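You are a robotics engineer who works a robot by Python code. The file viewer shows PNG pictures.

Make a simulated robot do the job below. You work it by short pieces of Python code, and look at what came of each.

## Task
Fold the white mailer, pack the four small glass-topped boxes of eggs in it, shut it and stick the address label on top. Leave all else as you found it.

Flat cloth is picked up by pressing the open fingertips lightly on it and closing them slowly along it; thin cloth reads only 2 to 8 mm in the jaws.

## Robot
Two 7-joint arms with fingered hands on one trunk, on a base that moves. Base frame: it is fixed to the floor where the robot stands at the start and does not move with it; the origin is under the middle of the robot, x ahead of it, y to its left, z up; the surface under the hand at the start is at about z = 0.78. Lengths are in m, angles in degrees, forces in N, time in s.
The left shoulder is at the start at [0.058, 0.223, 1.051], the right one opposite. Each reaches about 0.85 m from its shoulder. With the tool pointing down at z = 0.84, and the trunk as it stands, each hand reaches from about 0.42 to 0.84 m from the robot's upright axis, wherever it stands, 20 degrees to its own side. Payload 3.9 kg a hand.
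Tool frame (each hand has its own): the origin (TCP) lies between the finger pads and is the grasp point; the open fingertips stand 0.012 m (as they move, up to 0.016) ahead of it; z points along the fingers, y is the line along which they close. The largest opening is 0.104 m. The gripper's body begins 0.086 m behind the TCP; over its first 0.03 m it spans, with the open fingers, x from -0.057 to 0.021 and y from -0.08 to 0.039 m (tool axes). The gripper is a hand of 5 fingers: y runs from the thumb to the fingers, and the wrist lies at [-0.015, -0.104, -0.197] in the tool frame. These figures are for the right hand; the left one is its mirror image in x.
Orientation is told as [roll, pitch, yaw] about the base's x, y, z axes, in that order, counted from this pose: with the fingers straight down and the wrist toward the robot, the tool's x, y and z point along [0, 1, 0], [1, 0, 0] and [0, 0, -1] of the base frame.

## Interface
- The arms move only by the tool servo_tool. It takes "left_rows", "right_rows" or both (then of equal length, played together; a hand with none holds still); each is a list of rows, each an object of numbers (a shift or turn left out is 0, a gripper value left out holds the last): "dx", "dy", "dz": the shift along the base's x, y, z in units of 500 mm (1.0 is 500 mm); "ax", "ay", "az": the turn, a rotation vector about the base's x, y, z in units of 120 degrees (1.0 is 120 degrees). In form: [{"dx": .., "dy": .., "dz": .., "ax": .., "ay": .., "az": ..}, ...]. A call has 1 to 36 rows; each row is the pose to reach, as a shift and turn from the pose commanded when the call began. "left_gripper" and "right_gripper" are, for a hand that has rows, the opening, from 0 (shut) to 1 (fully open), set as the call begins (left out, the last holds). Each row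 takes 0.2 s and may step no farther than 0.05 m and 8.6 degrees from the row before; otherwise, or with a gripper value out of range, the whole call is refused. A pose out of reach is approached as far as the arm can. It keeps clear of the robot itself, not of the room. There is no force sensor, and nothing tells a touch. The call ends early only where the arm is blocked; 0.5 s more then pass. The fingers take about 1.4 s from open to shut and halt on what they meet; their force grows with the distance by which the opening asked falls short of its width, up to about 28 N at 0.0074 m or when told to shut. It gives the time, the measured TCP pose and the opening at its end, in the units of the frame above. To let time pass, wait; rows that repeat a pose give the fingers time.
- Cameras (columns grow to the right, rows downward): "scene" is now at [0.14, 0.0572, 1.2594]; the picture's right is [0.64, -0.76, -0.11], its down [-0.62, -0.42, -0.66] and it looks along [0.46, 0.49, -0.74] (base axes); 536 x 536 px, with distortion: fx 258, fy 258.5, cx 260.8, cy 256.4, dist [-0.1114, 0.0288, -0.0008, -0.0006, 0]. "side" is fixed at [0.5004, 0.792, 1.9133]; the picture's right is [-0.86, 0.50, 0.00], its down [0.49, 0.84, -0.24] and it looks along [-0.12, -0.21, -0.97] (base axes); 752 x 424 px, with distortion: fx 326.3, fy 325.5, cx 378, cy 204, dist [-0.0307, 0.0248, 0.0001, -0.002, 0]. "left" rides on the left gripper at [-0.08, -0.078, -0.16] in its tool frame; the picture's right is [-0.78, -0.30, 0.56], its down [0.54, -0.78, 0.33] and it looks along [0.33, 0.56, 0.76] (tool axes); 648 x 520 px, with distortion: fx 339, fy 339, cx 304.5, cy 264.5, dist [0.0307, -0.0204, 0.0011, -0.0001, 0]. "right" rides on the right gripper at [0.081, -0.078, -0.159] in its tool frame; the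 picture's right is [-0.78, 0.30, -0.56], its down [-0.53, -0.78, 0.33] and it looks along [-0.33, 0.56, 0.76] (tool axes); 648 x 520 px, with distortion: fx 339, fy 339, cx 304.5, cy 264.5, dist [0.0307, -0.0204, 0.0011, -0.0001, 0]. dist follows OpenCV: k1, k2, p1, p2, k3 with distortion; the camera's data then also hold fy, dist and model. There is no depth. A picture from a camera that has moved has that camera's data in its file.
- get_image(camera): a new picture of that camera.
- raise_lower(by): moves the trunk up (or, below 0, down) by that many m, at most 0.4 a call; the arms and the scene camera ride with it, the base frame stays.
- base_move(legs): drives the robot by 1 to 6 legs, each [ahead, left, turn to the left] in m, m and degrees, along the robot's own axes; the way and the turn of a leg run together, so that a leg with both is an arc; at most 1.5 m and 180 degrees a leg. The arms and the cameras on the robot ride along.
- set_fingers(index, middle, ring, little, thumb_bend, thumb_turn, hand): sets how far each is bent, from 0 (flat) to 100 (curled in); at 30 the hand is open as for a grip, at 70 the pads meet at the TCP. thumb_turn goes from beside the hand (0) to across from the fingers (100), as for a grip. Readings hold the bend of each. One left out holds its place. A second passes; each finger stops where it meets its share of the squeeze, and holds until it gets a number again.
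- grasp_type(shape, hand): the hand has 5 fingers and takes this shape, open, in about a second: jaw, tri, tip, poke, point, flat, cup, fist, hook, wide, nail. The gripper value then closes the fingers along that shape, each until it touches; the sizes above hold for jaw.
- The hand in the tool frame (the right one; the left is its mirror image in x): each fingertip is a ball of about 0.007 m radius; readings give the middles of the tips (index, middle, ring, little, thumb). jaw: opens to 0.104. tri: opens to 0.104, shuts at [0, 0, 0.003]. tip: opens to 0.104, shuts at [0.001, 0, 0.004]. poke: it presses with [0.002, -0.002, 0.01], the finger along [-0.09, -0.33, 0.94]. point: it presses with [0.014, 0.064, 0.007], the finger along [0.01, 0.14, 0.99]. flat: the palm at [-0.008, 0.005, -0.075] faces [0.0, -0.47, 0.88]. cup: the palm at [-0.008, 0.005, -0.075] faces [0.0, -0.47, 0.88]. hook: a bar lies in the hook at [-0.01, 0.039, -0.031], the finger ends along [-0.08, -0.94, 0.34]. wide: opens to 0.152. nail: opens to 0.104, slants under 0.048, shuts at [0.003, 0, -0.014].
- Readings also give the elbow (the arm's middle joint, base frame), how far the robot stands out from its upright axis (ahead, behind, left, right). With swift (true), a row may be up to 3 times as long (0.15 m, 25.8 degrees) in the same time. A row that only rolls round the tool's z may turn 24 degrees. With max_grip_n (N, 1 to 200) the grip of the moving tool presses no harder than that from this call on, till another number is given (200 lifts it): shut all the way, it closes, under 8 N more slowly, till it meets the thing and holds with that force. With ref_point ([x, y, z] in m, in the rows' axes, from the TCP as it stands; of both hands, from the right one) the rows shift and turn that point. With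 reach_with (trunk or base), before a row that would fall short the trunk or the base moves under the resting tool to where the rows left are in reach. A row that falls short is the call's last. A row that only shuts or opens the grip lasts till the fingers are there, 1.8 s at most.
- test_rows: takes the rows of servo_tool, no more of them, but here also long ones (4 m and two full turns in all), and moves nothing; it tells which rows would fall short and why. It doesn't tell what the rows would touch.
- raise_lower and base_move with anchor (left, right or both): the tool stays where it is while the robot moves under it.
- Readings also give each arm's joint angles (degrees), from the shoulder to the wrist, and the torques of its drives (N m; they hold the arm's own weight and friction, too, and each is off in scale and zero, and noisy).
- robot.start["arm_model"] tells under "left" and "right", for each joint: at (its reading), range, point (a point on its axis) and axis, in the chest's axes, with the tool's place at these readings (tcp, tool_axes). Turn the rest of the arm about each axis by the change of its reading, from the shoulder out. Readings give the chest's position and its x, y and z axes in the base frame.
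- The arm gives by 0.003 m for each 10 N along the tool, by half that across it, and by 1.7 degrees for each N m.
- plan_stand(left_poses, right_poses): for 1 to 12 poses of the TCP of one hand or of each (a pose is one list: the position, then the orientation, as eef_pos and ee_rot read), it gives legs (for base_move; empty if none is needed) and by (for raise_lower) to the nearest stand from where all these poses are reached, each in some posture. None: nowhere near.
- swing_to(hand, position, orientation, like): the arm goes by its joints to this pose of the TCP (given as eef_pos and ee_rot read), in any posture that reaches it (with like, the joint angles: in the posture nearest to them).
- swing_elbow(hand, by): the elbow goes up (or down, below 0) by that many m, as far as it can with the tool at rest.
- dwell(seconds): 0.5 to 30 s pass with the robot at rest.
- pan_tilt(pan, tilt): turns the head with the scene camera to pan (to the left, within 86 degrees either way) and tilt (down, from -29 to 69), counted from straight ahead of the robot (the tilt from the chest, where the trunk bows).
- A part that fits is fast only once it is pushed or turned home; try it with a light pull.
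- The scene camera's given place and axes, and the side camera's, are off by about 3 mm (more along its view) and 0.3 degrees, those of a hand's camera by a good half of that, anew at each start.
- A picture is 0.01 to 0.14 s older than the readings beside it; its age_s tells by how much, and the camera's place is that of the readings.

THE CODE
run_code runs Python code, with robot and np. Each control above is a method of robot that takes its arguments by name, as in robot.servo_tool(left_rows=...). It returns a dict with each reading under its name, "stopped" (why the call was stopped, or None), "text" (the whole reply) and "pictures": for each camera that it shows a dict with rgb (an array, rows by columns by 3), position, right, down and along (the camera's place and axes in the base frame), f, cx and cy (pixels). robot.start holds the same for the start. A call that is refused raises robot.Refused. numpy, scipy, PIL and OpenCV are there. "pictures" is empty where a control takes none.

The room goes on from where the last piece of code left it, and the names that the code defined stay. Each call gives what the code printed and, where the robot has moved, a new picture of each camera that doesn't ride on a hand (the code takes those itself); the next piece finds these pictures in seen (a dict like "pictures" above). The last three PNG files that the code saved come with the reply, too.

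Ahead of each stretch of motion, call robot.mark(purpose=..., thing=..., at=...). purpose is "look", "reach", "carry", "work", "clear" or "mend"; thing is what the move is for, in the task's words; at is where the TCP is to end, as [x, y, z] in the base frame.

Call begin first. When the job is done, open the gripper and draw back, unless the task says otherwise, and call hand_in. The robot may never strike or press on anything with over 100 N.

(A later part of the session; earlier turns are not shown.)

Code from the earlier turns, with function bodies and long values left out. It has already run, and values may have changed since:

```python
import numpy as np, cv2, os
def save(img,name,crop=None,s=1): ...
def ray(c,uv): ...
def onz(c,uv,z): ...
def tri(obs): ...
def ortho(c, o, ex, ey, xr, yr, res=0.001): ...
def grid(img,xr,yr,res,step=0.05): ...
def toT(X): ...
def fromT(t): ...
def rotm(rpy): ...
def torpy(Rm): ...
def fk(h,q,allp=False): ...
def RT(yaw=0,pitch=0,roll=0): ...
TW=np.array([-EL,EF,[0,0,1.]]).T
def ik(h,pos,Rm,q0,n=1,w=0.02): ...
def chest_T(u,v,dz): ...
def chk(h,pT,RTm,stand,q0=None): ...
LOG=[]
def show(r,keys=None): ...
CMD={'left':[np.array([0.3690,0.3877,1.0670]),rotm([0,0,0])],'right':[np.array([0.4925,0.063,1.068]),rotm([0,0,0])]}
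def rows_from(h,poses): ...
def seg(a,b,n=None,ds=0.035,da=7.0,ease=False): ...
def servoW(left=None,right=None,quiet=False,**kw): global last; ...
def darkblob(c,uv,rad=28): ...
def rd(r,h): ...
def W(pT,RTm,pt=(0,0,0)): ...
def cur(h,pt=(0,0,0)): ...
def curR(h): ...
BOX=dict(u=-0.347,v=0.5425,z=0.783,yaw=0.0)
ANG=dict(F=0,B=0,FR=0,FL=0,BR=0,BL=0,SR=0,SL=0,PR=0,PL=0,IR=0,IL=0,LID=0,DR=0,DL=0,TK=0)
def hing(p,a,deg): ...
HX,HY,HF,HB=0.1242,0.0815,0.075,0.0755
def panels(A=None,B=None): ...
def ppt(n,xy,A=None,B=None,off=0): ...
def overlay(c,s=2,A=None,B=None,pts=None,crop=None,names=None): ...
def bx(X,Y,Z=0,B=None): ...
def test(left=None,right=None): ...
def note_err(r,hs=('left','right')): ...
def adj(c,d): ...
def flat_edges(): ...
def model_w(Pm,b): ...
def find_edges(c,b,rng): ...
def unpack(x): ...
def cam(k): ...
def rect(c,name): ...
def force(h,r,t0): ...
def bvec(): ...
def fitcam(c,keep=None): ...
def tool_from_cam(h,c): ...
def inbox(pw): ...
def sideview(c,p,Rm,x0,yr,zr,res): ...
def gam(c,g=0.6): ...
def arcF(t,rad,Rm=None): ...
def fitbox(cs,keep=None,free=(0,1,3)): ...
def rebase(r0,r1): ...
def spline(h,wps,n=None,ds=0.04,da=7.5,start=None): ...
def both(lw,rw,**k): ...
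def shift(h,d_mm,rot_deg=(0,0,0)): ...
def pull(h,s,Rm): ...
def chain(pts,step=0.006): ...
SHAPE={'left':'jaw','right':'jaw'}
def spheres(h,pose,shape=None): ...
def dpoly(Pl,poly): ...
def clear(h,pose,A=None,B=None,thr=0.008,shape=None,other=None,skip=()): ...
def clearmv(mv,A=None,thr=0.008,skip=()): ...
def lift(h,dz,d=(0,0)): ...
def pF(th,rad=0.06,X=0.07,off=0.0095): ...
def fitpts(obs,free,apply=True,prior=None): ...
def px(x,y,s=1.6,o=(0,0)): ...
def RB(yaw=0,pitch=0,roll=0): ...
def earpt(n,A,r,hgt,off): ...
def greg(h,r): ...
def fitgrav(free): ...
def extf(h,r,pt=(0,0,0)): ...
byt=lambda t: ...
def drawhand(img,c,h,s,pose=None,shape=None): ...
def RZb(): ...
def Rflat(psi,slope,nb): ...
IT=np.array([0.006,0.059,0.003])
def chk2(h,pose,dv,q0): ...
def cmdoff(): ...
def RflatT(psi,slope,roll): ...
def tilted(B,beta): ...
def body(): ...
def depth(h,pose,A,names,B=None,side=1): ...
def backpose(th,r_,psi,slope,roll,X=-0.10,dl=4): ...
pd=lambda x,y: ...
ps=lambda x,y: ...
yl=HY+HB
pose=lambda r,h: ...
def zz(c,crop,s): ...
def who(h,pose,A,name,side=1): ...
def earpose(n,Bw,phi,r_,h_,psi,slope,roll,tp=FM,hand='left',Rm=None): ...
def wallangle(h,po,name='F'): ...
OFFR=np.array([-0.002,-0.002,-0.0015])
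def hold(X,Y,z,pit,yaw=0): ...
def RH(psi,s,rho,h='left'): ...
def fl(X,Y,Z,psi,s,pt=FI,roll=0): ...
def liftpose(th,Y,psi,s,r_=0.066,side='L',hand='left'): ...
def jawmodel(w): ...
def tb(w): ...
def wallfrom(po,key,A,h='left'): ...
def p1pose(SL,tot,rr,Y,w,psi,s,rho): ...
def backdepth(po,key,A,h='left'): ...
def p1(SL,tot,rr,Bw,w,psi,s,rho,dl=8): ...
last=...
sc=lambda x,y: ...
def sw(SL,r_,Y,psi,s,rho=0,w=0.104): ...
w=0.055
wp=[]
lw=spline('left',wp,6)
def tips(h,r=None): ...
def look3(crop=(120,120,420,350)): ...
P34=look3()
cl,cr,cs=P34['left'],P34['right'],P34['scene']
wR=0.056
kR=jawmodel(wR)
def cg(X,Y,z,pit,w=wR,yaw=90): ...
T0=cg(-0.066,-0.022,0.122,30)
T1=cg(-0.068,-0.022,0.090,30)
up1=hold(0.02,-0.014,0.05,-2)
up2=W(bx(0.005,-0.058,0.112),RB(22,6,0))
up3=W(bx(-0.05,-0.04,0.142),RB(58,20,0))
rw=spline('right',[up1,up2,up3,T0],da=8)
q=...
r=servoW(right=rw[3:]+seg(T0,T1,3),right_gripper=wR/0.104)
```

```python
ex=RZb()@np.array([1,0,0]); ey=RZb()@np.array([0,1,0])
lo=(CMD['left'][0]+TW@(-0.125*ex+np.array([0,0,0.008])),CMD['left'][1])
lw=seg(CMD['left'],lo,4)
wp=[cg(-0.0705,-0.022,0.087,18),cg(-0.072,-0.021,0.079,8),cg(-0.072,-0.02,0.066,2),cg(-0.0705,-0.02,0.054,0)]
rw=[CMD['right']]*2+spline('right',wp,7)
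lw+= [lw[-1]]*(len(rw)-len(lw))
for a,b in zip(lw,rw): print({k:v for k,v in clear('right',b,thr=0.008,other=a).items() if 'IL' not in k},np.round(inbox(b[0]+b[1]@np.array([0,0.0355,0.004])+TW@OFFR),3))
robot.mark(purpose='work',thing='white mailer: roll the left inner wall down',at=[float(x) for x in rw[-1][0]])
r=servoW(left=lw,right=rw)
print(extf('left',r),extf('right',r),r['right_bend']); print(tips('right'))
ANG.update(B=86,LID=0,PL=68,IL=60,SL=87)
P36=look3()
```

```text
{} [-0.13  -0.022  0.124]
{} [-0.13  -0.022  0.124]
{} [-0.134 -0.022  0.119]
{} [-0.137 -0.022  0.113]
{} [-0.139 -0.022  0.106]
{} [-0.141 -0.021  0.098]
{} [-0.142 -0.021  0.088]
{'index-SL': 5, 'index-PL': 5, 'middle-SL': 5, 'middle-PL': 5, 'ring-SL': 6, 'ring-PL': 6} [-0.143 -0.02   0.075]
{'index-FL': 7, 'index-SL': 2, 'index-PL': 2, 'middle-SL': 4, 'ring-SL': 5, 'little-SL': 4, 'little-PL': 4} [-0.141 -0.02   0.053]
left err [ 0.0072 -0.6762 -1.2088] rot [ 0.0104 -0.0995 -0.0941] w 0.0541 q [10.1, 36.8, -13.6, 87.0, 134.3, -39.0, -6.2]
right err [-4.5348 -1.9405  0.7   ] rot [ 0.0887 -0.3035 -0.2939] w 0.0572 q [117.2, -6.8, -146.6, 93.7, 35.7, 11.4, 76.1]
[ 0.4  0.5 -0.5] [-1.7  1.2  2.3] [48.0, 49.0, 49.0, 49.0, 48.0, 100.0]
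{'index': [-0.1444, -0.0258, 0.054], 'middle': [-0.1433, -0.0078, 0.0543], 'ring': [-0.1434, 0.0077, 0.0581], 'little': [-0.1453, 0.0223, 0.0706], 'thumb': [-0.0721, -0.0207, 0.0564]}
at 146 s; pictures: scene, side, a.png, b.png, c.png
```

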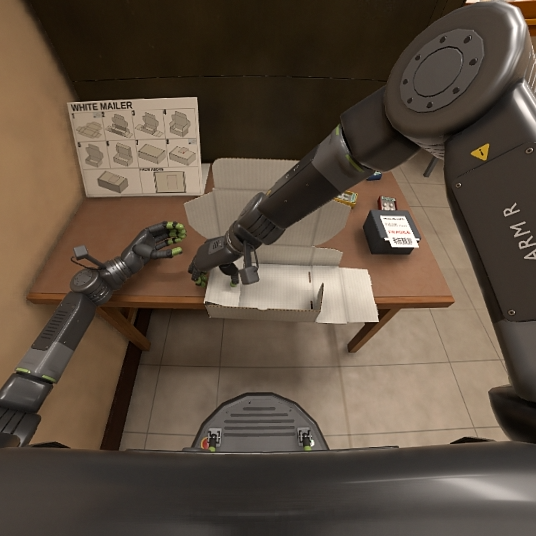

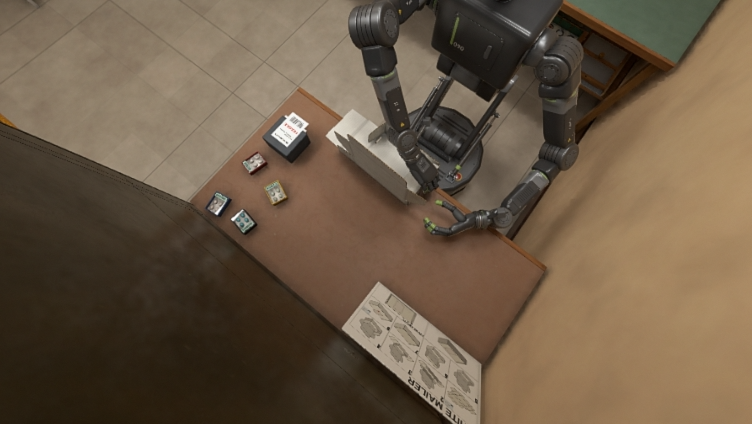

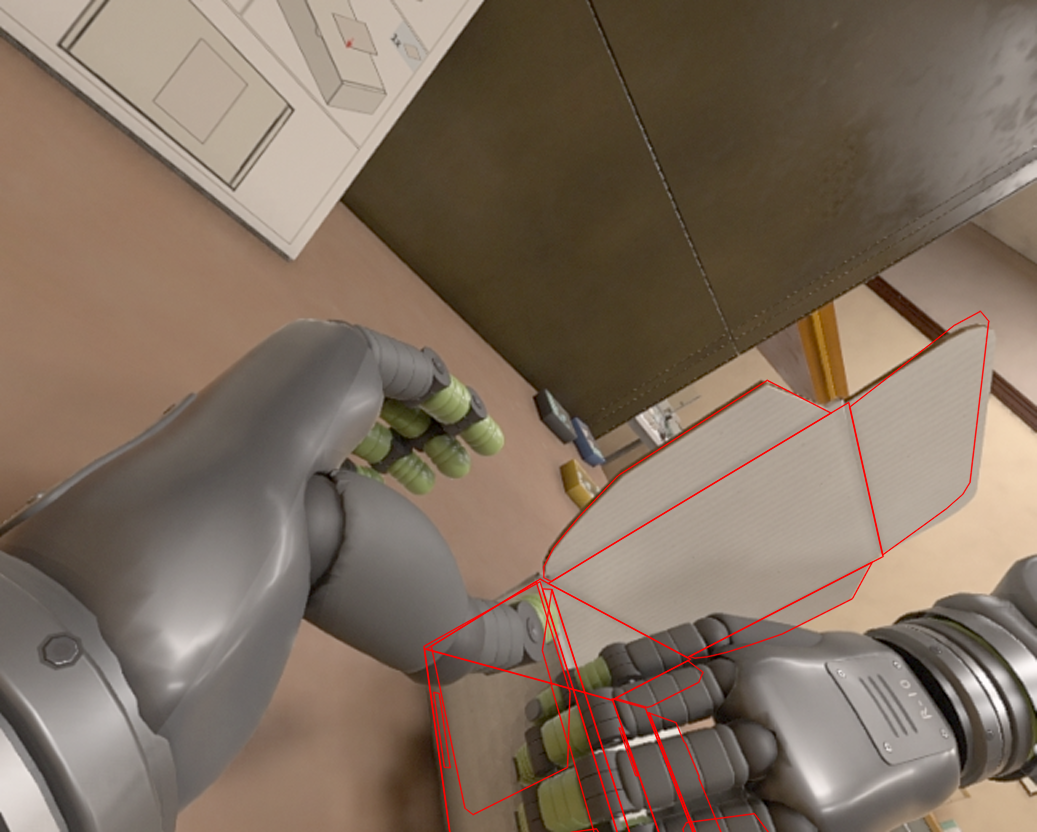

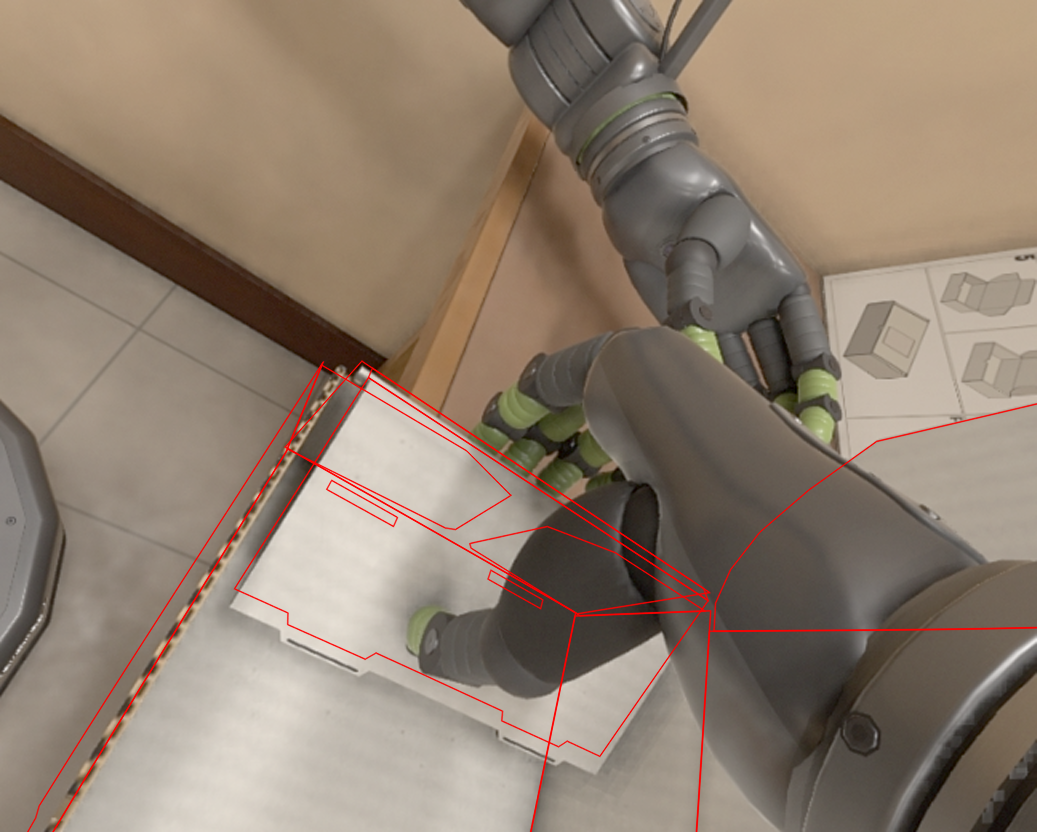

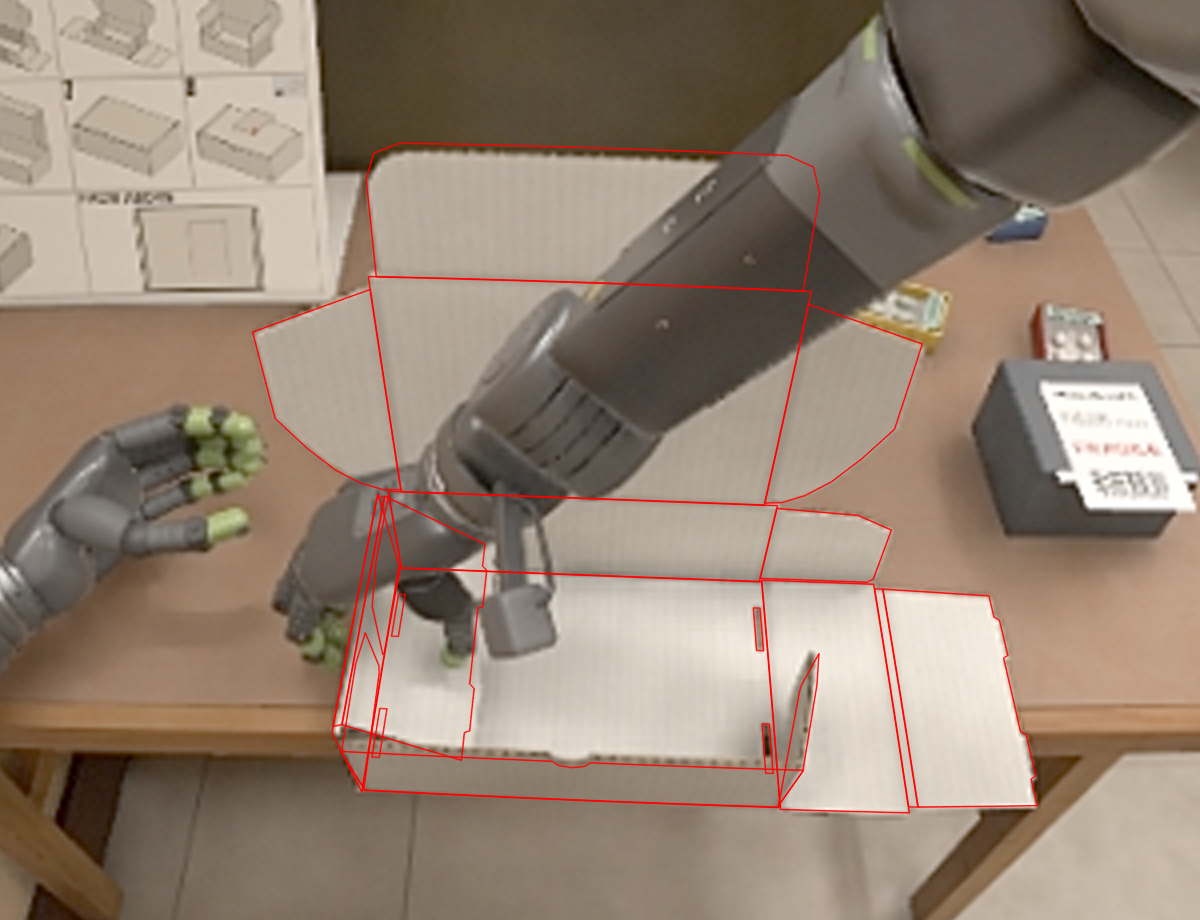

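```python
def tcp(X,Y,z,pit=0,yaw=90): return W(bx(X,Y,z)-OFFR,RB(yaw,pit,0))
print(inbox(CMD['right'][0]+TW@OFFR))
rw=[tcp(-0.109,-0.02,0.052),tcp(-0.114,-0.02,0.045),tcp(-0.119,-0.02,0.038),tcp(-0.122,-0.02,0.031),tcp(-0.122,-0.02,0.026),tcp(-0.122,-0.02,0.022)]
t=robot.test_rows(right_rows=rows_from('right',rw)); print(t['text'][:200])
if t['text'].startswith('every'):
    robot.mark(purpose='work',thing='white mailer: press the left inner wall home',at=[float(x) for x in rw[-1][0]])
    r=servoW(right=rw,right_gripper=0.0)
    print(r['text'][:300]); print(extf('right',r),r['right_bend']); print(tips('right'))
    ANG.update(B=88,PL=90,IL=90,SL=90,F=88)
    P37=look3()
```

```text
[-0.106  -0.02    0.0565]
every row is in reach
right fingertips at the last pose, as now bent (base frame): [[0.158, 0.598, 0.8], [0.174, 0.604, 0.8], [0.19, 0.609, 0.804], [0.203, 0.616, 0.816], [0.188, 0.534, 0.801]]
right err [-4.2234 -0.8101 -0.9   ] rot [ 0.1999 -0.0073 -0.1941] w 0.0327 q [110.0, -7.9, -145.2, 88.6, 26.7, 9.1, 82.1]
t: 147.6
left_eef_pos: [0.2289, 0.6798, 0.8851]
left_ee_rot: [-92.1, 0.0, 27.5]
left_grip_width: 0.0541
left_shape: jaw
left_bend: [49.0, 49.0, 49.0, 49.0, 49.0, 100.0]
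left_fingertips: [[-0.0055, 0.0336, 0.0037], [0.0109, 0.0339, 0.0042], [0.0274, 0.0345, 0.0009], [0.0424, 0.0374, -0.0112], [0.0006
[-3.2  1.5  1.3] [63.0, 63.0, 65.0, 66.0, 50.0, 100.0]
{'index': [-0.1387, -0.0247, 0.0187], 'middle': [-0.1406, -0.0081, 0.0183], 'ring': [-0.1387, 0.0092, 0.0214], 'little': [-0.1393, 0.024, 0.0353], 'thumb': [-0.0873, -0.0189, 0.02]}
at 148 s; pictures: scene, side, a.png, b.png, c.png
```

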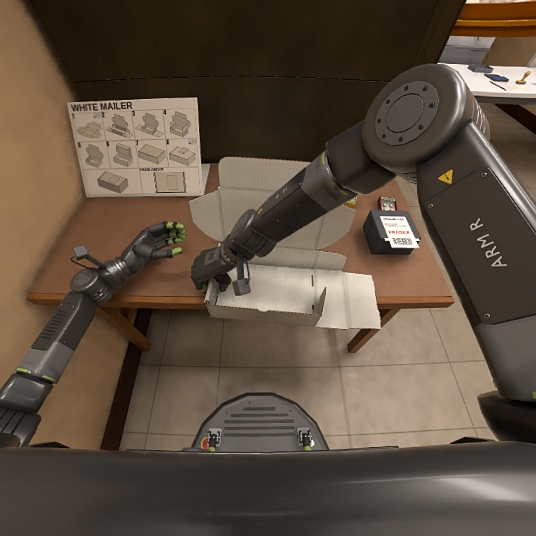

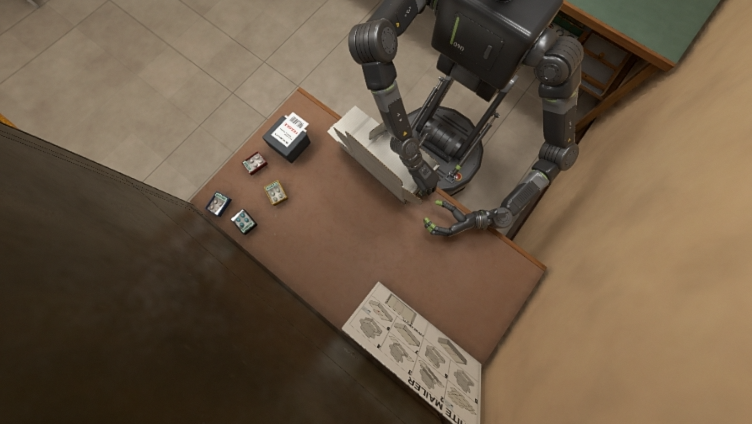

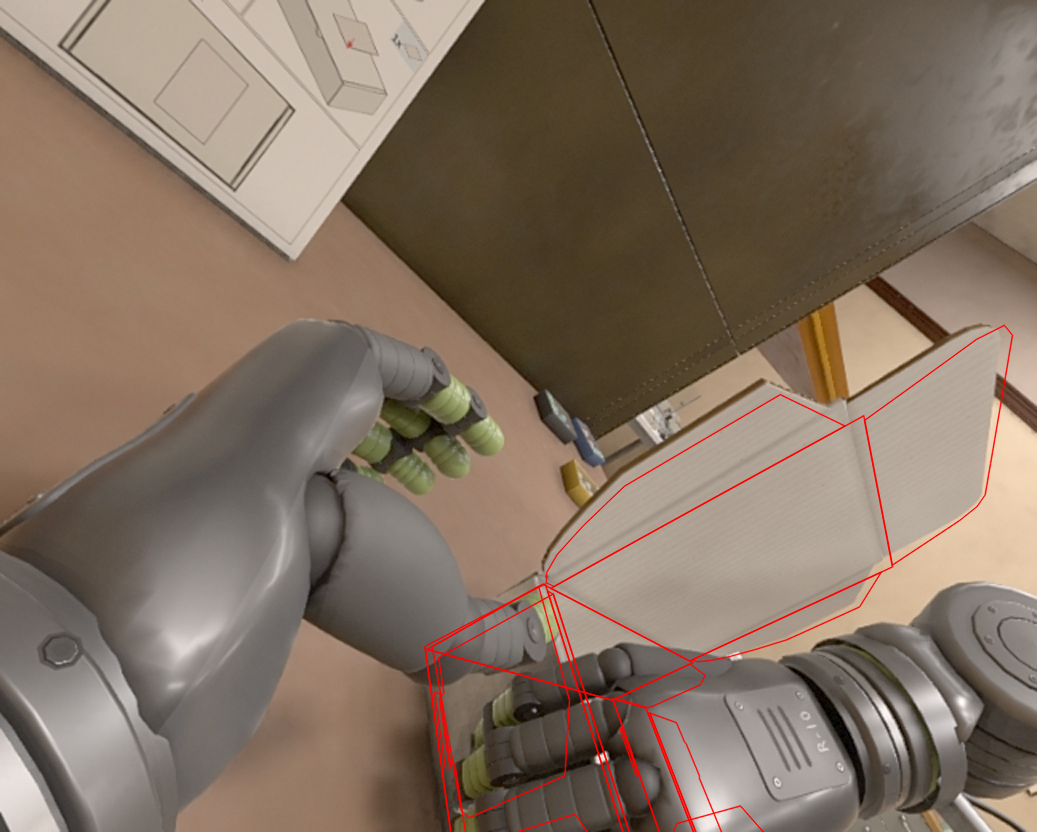

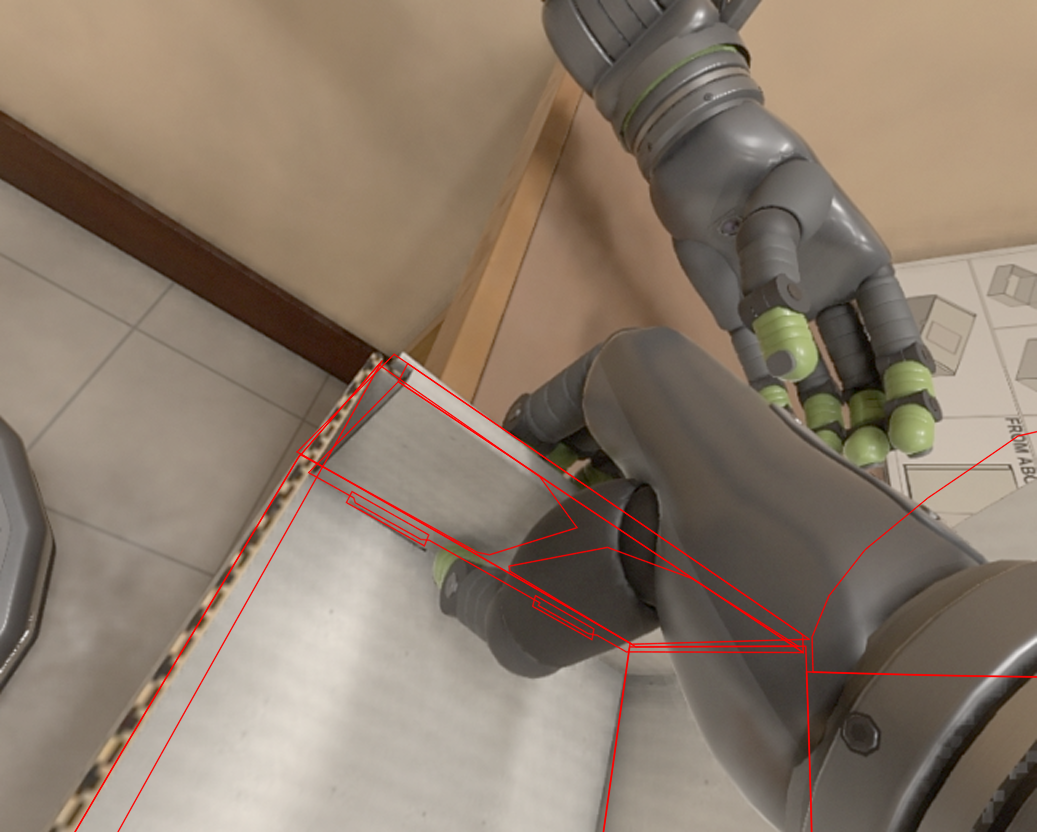

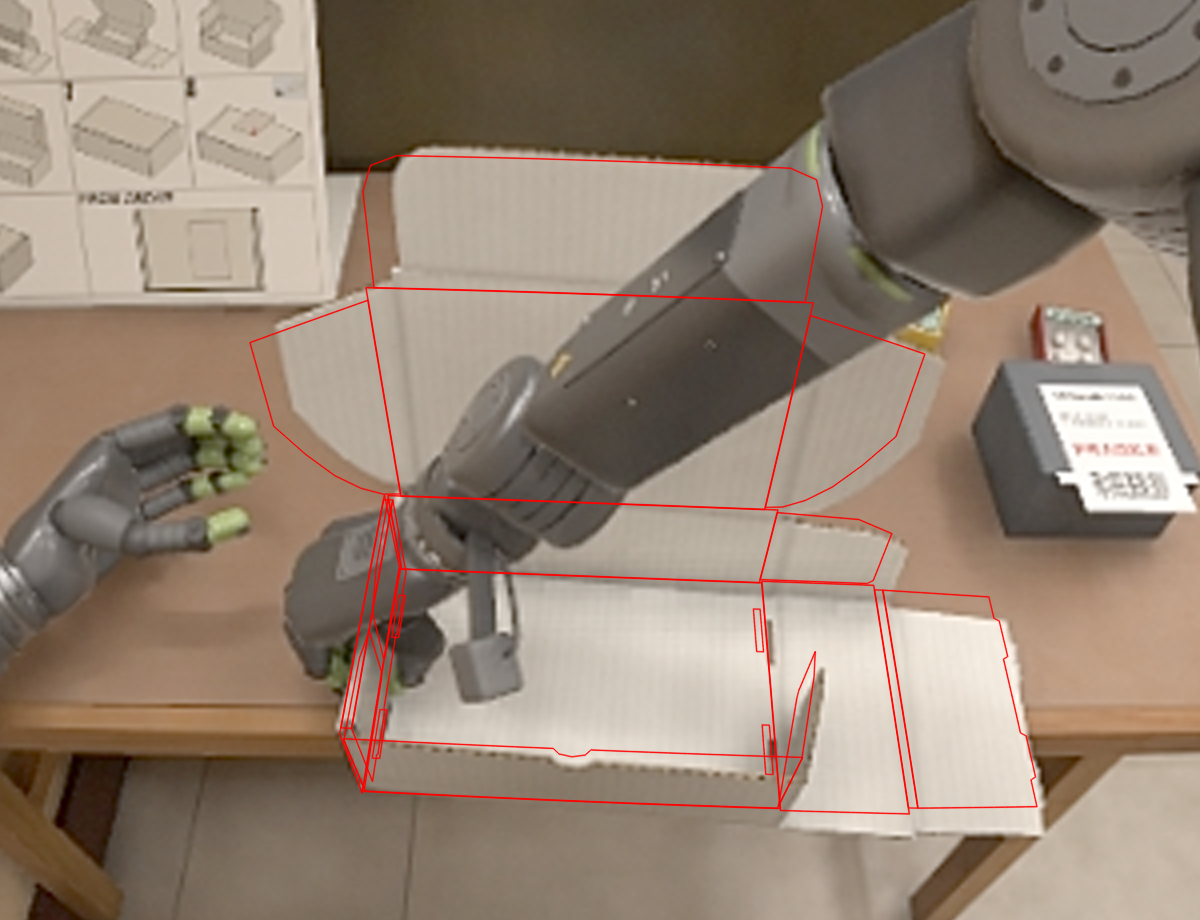

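```python
P38={k:cam(k) for k in ['left','right','scene','side']}
save(gam(P38['right']),'a.png',crop=(170,200,450,440),s=4)
save(gam(P38['scene']),'b.png',crop=(185,230,275,330),s=9)
save(gam(P38['left']),'c.png',crop=(230,340,480,520),s=4)
```

```text
at 148 s; pictures: a.png, b.png, c.png
```

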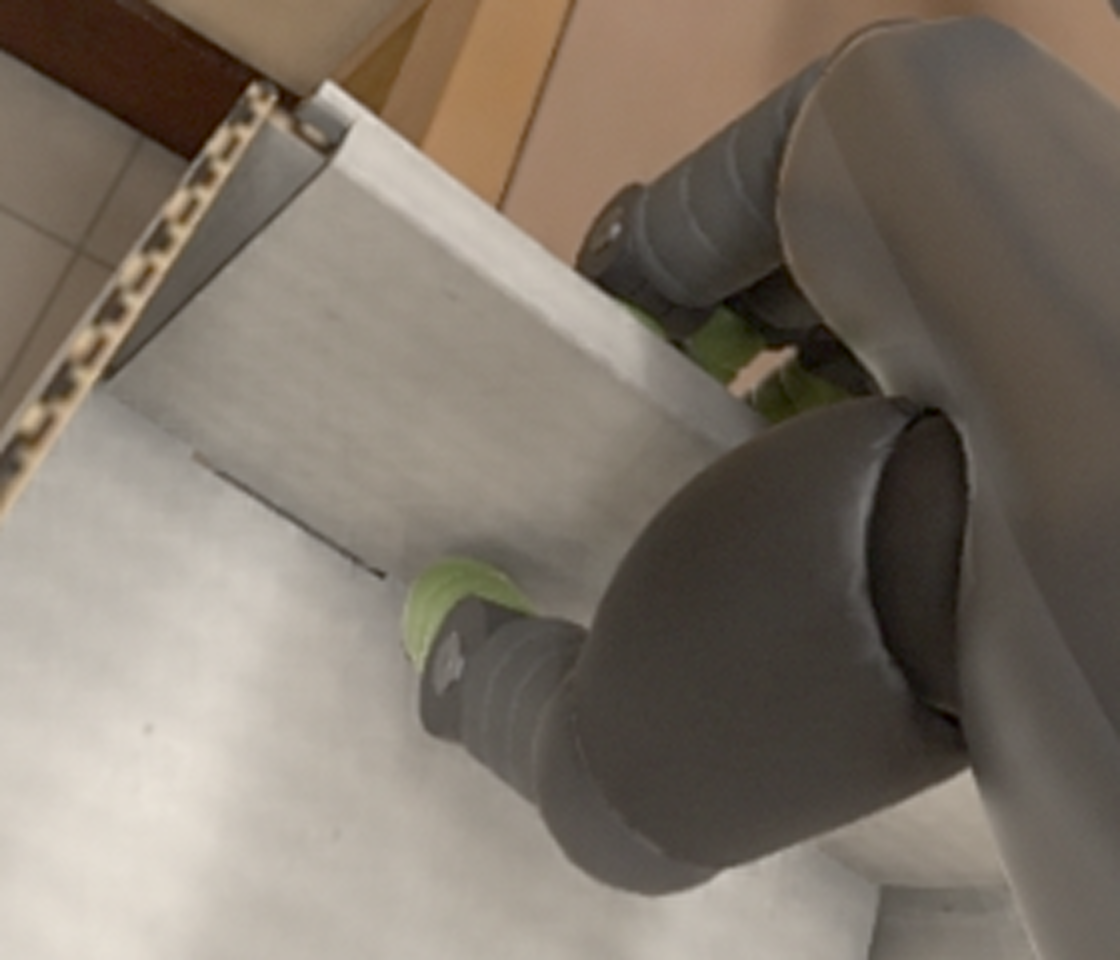

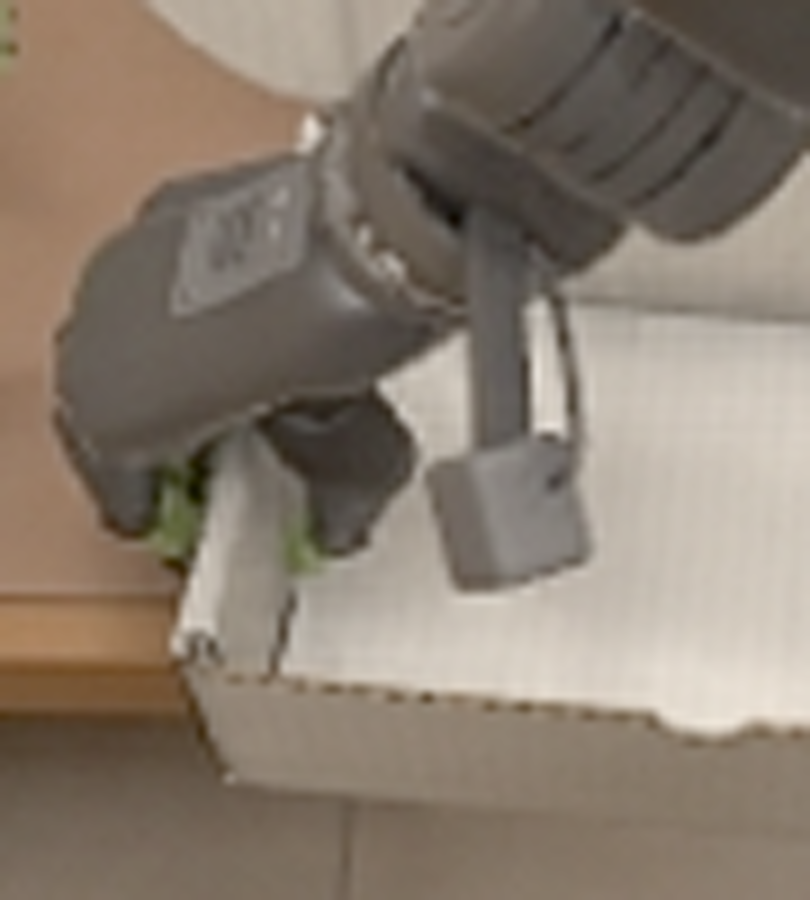

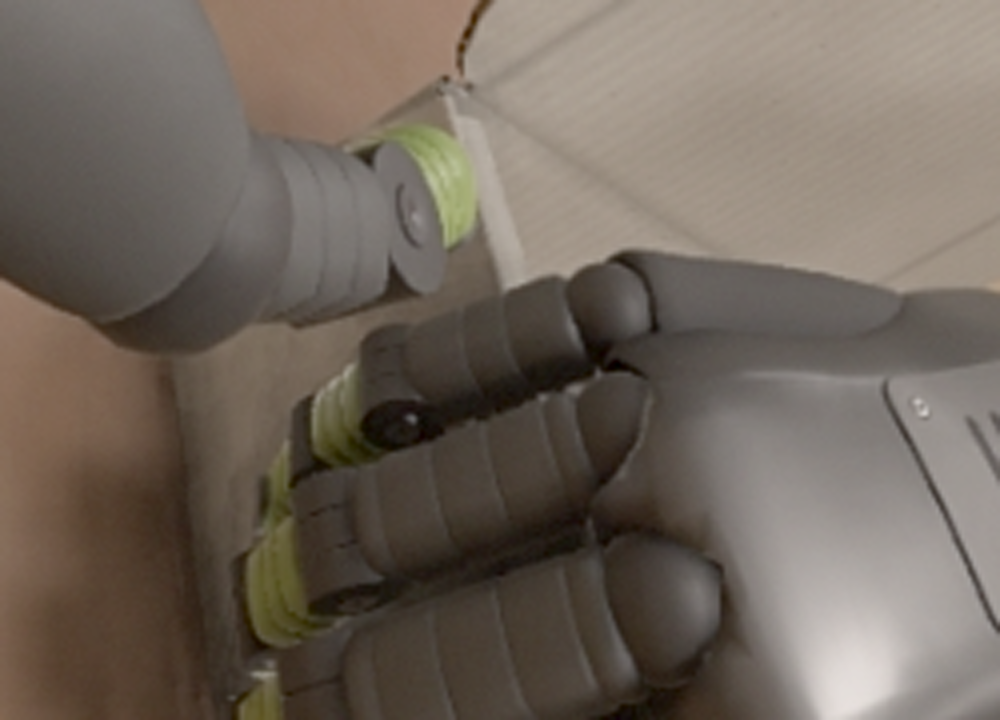

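```python
print([k for k in last.keys()]); print(last['text'][-300:])
rw=[tcp(-0.122,-0.02,0.018),tcp(-0.122,-0.02,0.014)]
r=servoW(right=rw)
print(r['text'][:200],'...',r['text'][-200:]); print(extf('right',r),r['right_bend']); print(tips('right'))
P39={k:cam(k) for k in ['left','right','scene','side']}
save(gam(P39['right']),'a.png',crop=(170,200,450,440),s=4)
save(np.hstack([gam(P38['right'])['rgb'][290:360,190:290],gam(P39['right'])['rgb'][290:360,190:290]]),'b.png',s=6)
```

```text
['stopped', 'text', 't', 'left_eef_pos', 'left_ee_rot', 'left_grip_width', 'left_shape', 'left_bend', 'left_fingertips', 'left_joint angles', 'left_joint torques', 'left_elbow', 'right_eef_pos', 'right_ee_rot', 'right_grip_width', 'right_shape', 'right_bend', 'right_fingertips', 'right_joint angles', 'right_joint torques', 'right_elbow', "right joints allow a turn about the tool's z of", 'trunk travel left (down, up)', 'robot x, y, heading', 'stands out', 'chest position', 'chest axes', 'head pan, tilt', 'pictures']
.0]
trunk travel left (down, up): [-0.275, 0.116]
robot x, y, heading: [-0.1545, 0.3055, 22.4]
stands out: [0.563, 0.381, 0.489, 0.282]
chest position: [-0.1713, 0.3052, 1.1607]
chest axes: [[0.9232, 0.3809, -0.0507], [-0.3815, 0.9244, -0.0021], [0.0461, 0.0213, 0.9987]]
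head pan, tilt: [-0.1, 50.0]
right err [-4.8511 -1.8522  4.9   ] rot [ 0.3075  0.1883 -0.3946] w 0.002 q [108.9, -7.2, -144.3, 88.2, 21.2, 8.5, 86.7]
t: 148.9
left_eef_pos: [0.2295, 0.6804, 0.8859]
left_ee_rot: [-92.1, 0.0, 27.5]
left_grip_width: 0.0541
left_shape: jaw
left_bend: [49.0, 49.0, 49.0, 49.0, 49.0, 100.0]
left_fingertips: [[-0.0055, 0.0 ... s out: [0.562, 0.381, 0.488, 0.282]
chest position: [-0.1705, 0.3062, 1.1607]
chest axes: [[0.9233, 0.3809, -0.0495], [-0.3814, 0.9244, -0.0016], [0.0452, 0.0204, 0.9988]]
head pan, tilt: [-0.1, 50.0]
[-3.6  2.3 14.7] [71.0, 72.0, 71.0, 72.0, 62.0, 100.0]
{'index': [-0.126, -0.0261, 0.0177], 'middle': [-0.1263, -0.0118, 0.0166], 'ring': [-0.1303, 0.0078, 0.0212], 'little': [-0.1267, 0.0238, 0.0334], 'thumb': [-0.1075, -0.0214, 0.0191]}
at 149 s; pictures: scene, side, a.png, b.png
```

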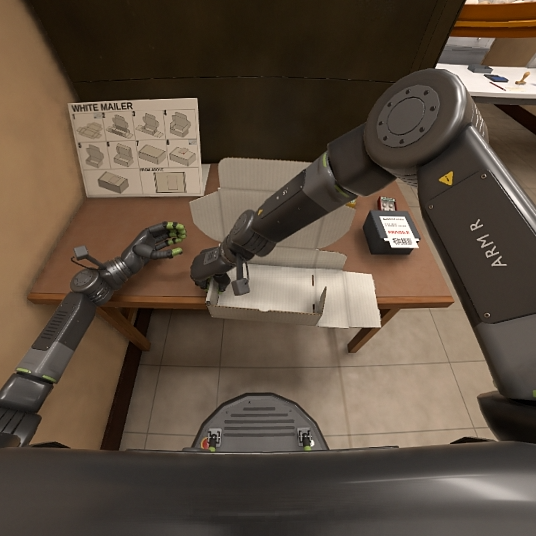

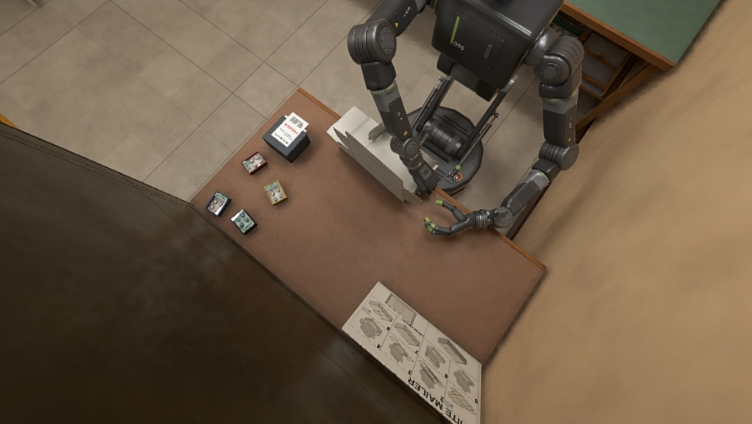

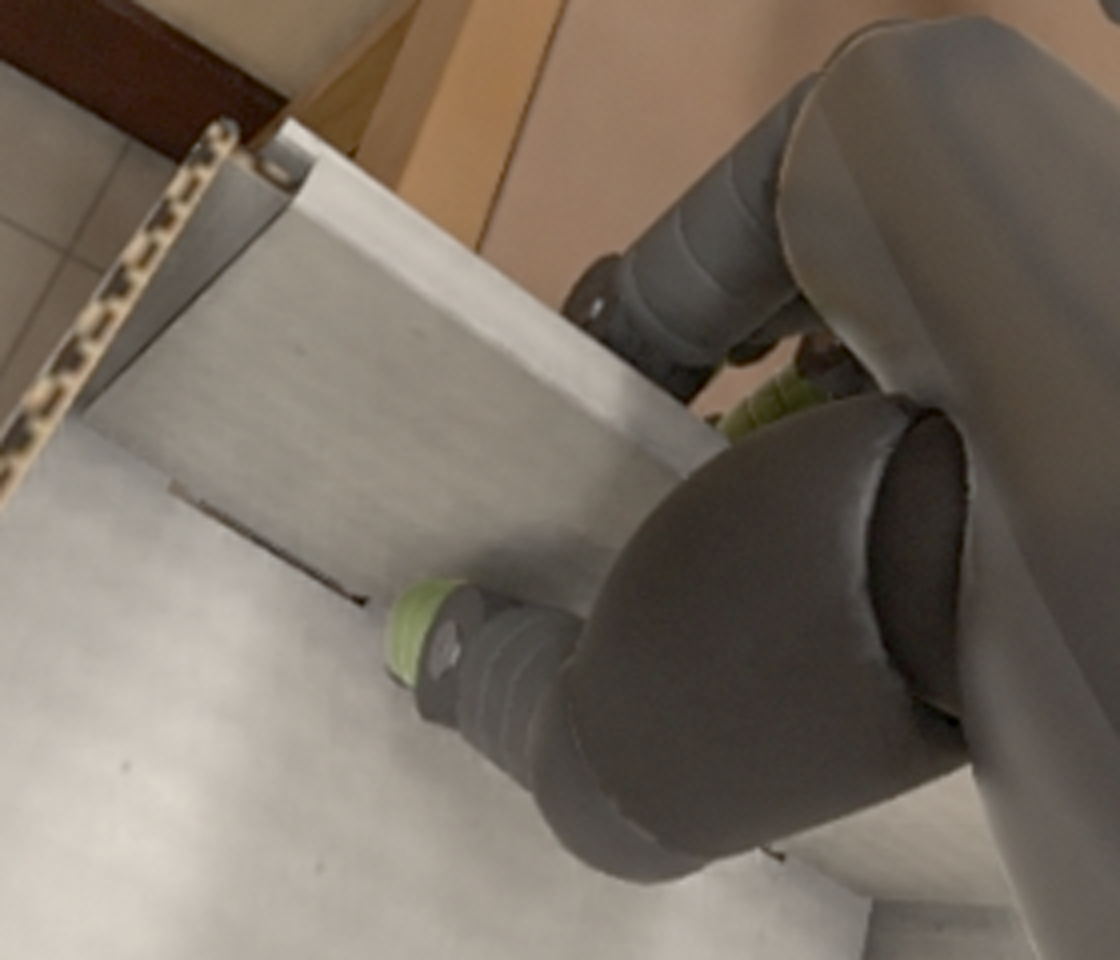

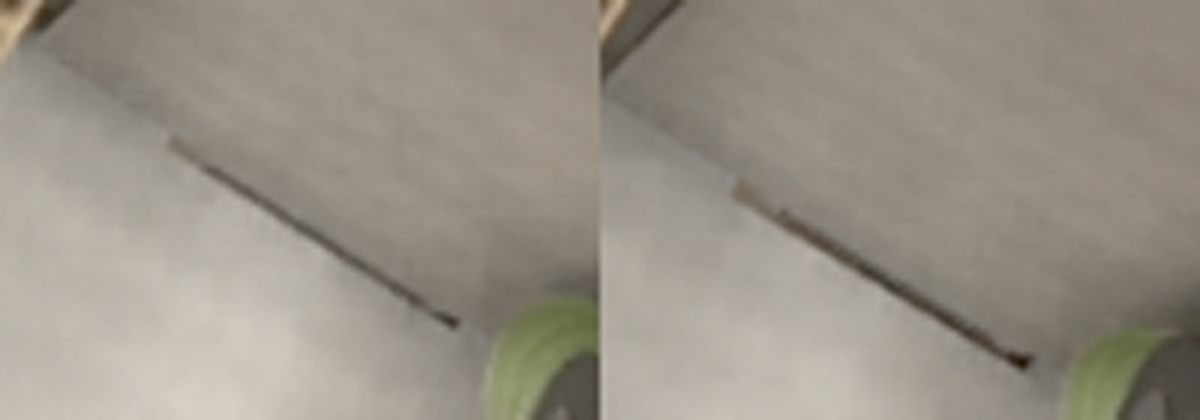

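```python
print([r['text'] for r in LOG if 'click' in r['text']][:1])
robot.mark(purpose='clear',thing='white mailer: left wall',at=[float(x) for x in tcp(-0.12,-0.02,0.03)[0]])
r=servoW(right=[tcp(-0.121,-0.02,0.021),tcp(-0.120,-0.02,0.021),tcp(-0.119,-0.02,0.028),tcp(-0.118,-0.02,0.04)],right_gripper=wR/0.104)
print(extf('right',r),r['right_bend']); print(tips('right'))
P40={k:cam(k) for k in ['left','right','scene','side']}
save(gam(P40['right']),'a.png',crop=(150,180,480,480),s=3.4)
save(gam(P40['scene']),'b.png',crop=(170,140,400,345),s=5)
```

```text
[]
right err [-1.9834 -0.1282 -0.8   ] rot [ 0.0999 -0.0038 -0.2941] w 0.0554 q [112.1, -5.0, -142.7, 91.2, 10.7, 9.1, 97.2]
[-2.   1.7 -1. ] [49.0, 48.0, 49.0, 48.0, 49.0, 100.0]
{'index': [-0.1535, -0.024, 0.0366], 'middle': [-0.1531, -0.0072, 0.0367], 'ring': [-0.1534, 0.0094, 0.041], 'little': [-0.1568, 0.0249, 0.0523], 'thumb': [-0.0818, -0.0183, 0.0379]}
at 151 s; pictures: scene, side, a.png, b.png
```

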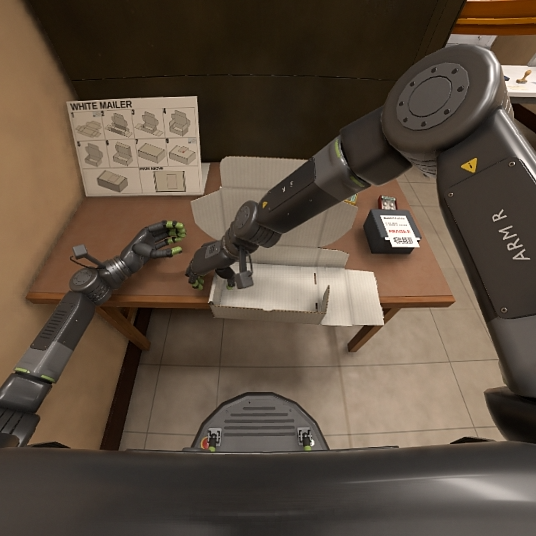

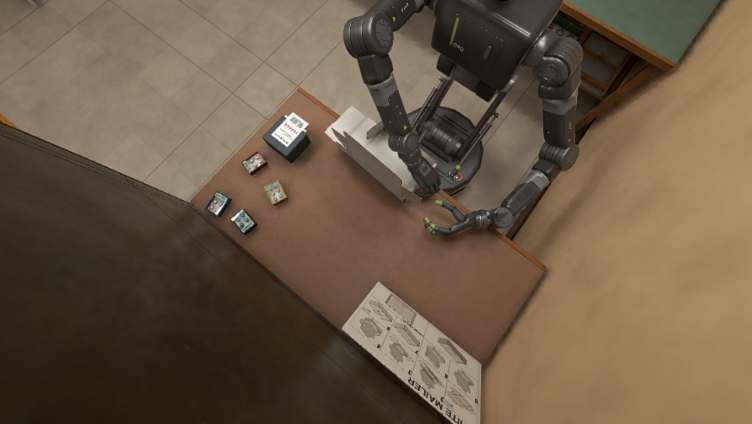

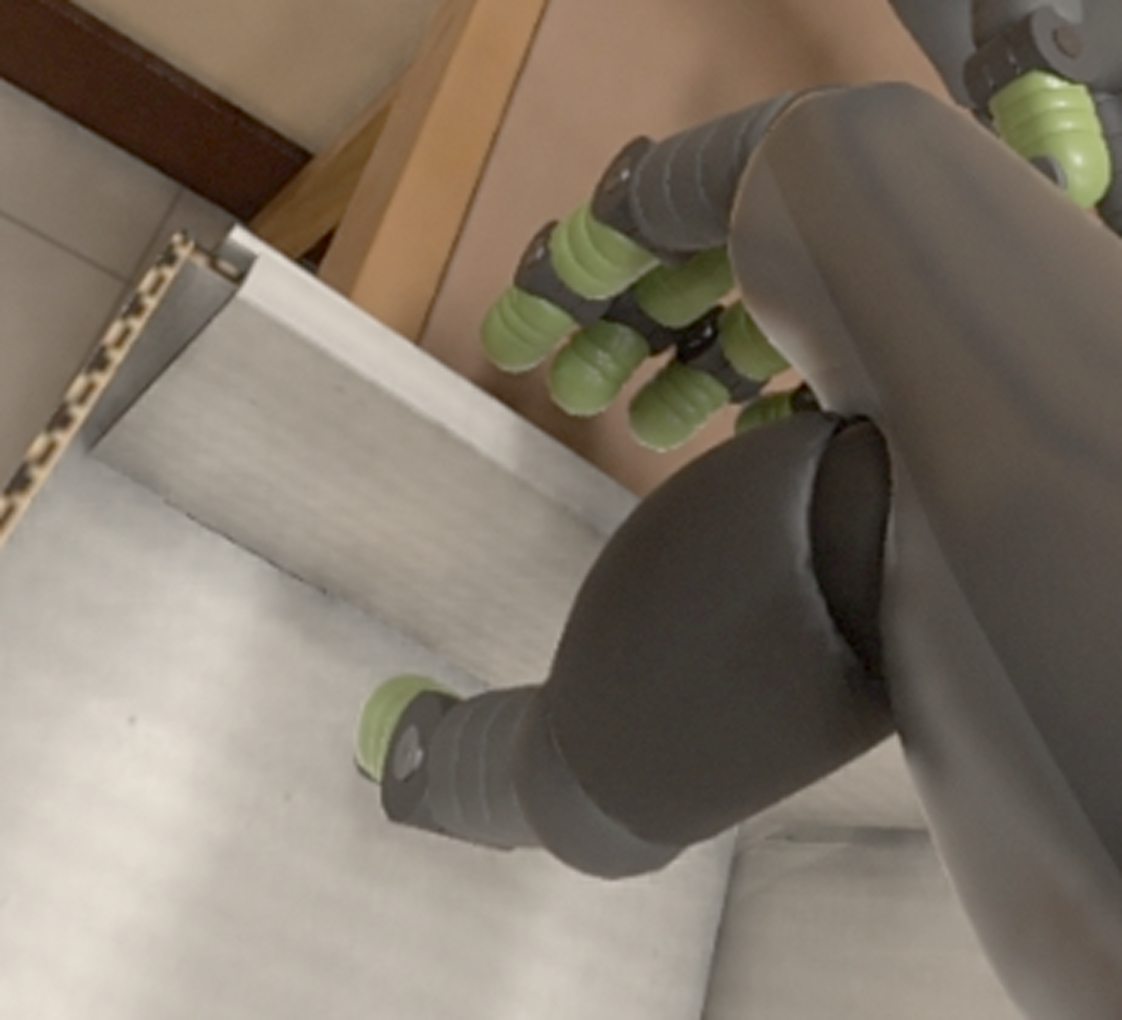

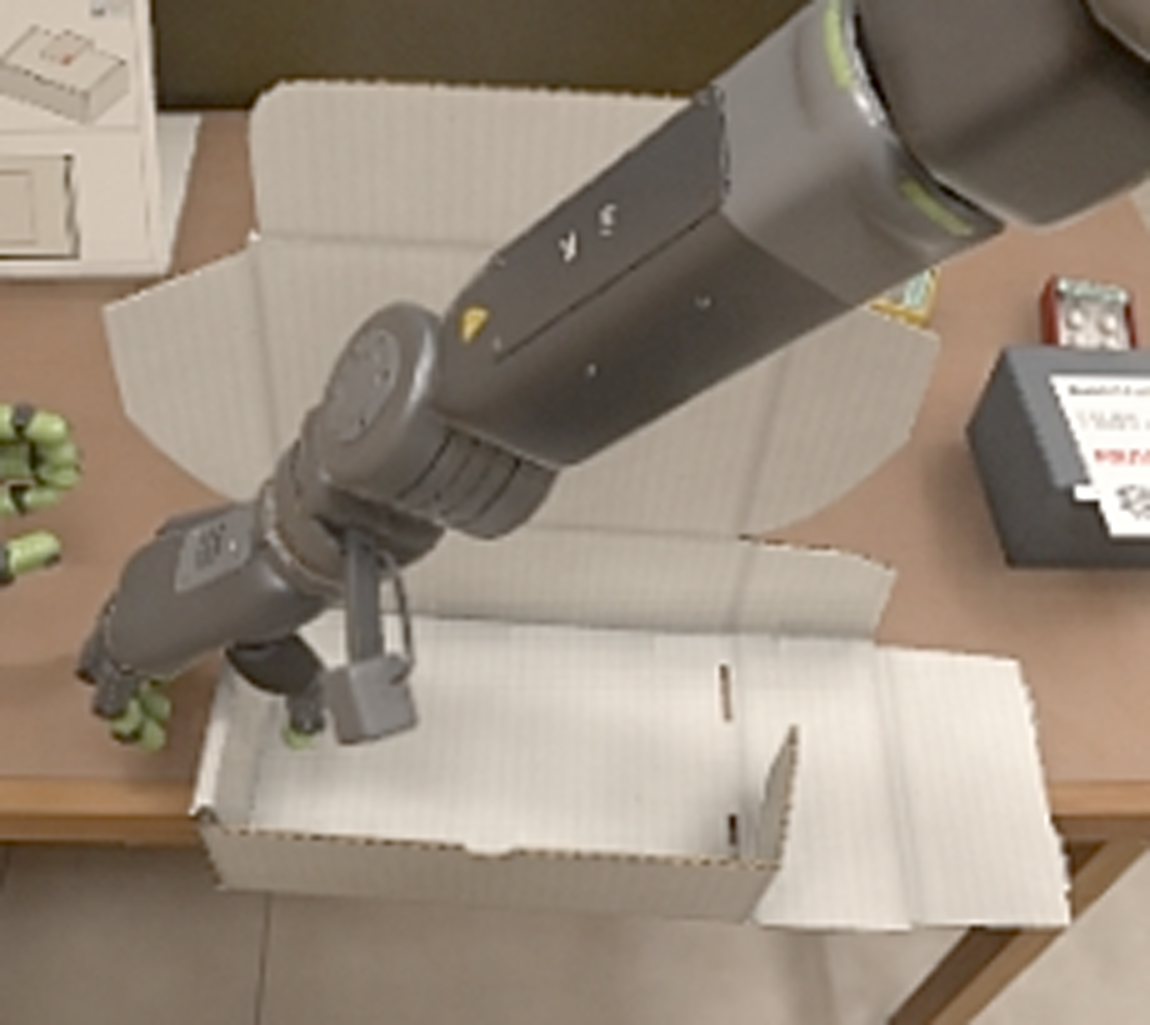

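```python
cs=P40['scene']; s5=lambda x,y:px(x,y,5,(170,140)); cr=P40['right']; r3=lambda x,y:px(x,y,3.4,(150,180))
obs=[(cs,s5(1018,661),'IR',(0.2815,0.0765)),(cs,s5(1069,922),'IR',(0.2815,-0.0765)),(cs,s5(912,927),'SR',(0.2017,-0.0828)),
(cs,s5(723,665),'base',(0.119,0.0598)),(cs,s5(729,720),'base',(0.119,0.0266)),(cs,s5(778,866),'F',(0.1225,-HY-HF)),(cs,s5(203,826),'F',(-0.1225,-HY-HF)),
(cs,s5(740,536),'B',(0.1225,yl)),(cs,s5(896,570),'BR',(0.1995,HY+0.057)),(cs,s5(253,237),'LID',(-0.1142,yl+0.16)),(cs,s5(104,309),'DL',(-0.18,yl+0.13)),(cs,s5(938,336),'DR',(0.18,yl+0.13)),
(cs,s5(795,728),'FR',(0.1995,-HY-0.057)),(cr,r3(183,238),'F',(-0.1225,-HY-HF)),(cr,r3(92,452),'base',(-0.117,-0.0765,0)),(cr,r3(738,840),'base',(-0.117,0.0795,0))]
fitpts(obs,['u','v','yaw','F','B','LID','FR','DL'])
save(overlay(gam(P40['scene']),4,crop=(120,120,420,350)),'a.png'); save(overlay(gam(P40['right']),1.6),'b.png');save(overlay(gam(P40['left']),1.6),'c.png')
for X in [-0.12,0,0.17,0.28]: print(X,'table edge at Y',(0.348-bx(X,0)[1])/np.cos(np.radians(BOX['yaw'])))
```

```text
{'u': -0.3273, 'v': 0.3862, 'yaw': -3.8219, 'F': 84.6382, 'B': 85.0224, 'LID': 1.0572, 'FR': 79.3502, 'DL': 13.1616} res [-0.  -0.4  0.7  0.7 -0.2  0.6  0.2  0.3 -0.4  0.1  0.4  0.1 -0.4  0.1  2.9 -0.3  0.2 -0.2 -0.5 -0.4 -0.2 -0.   1.1 -0.2  0.3 -1.2  1.  -1.7 -1.
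  2.7  0.4 -1.5]
-0.12 table edge at Y -0.046327652542019766
0 table edge at Y -0.03831118180314073
0.17 table edge at Y -0.026954514923062056
0.28 table edge at Y -0.019606083412422932
at 151 s; pictures: a.png, b.png, c.png
```

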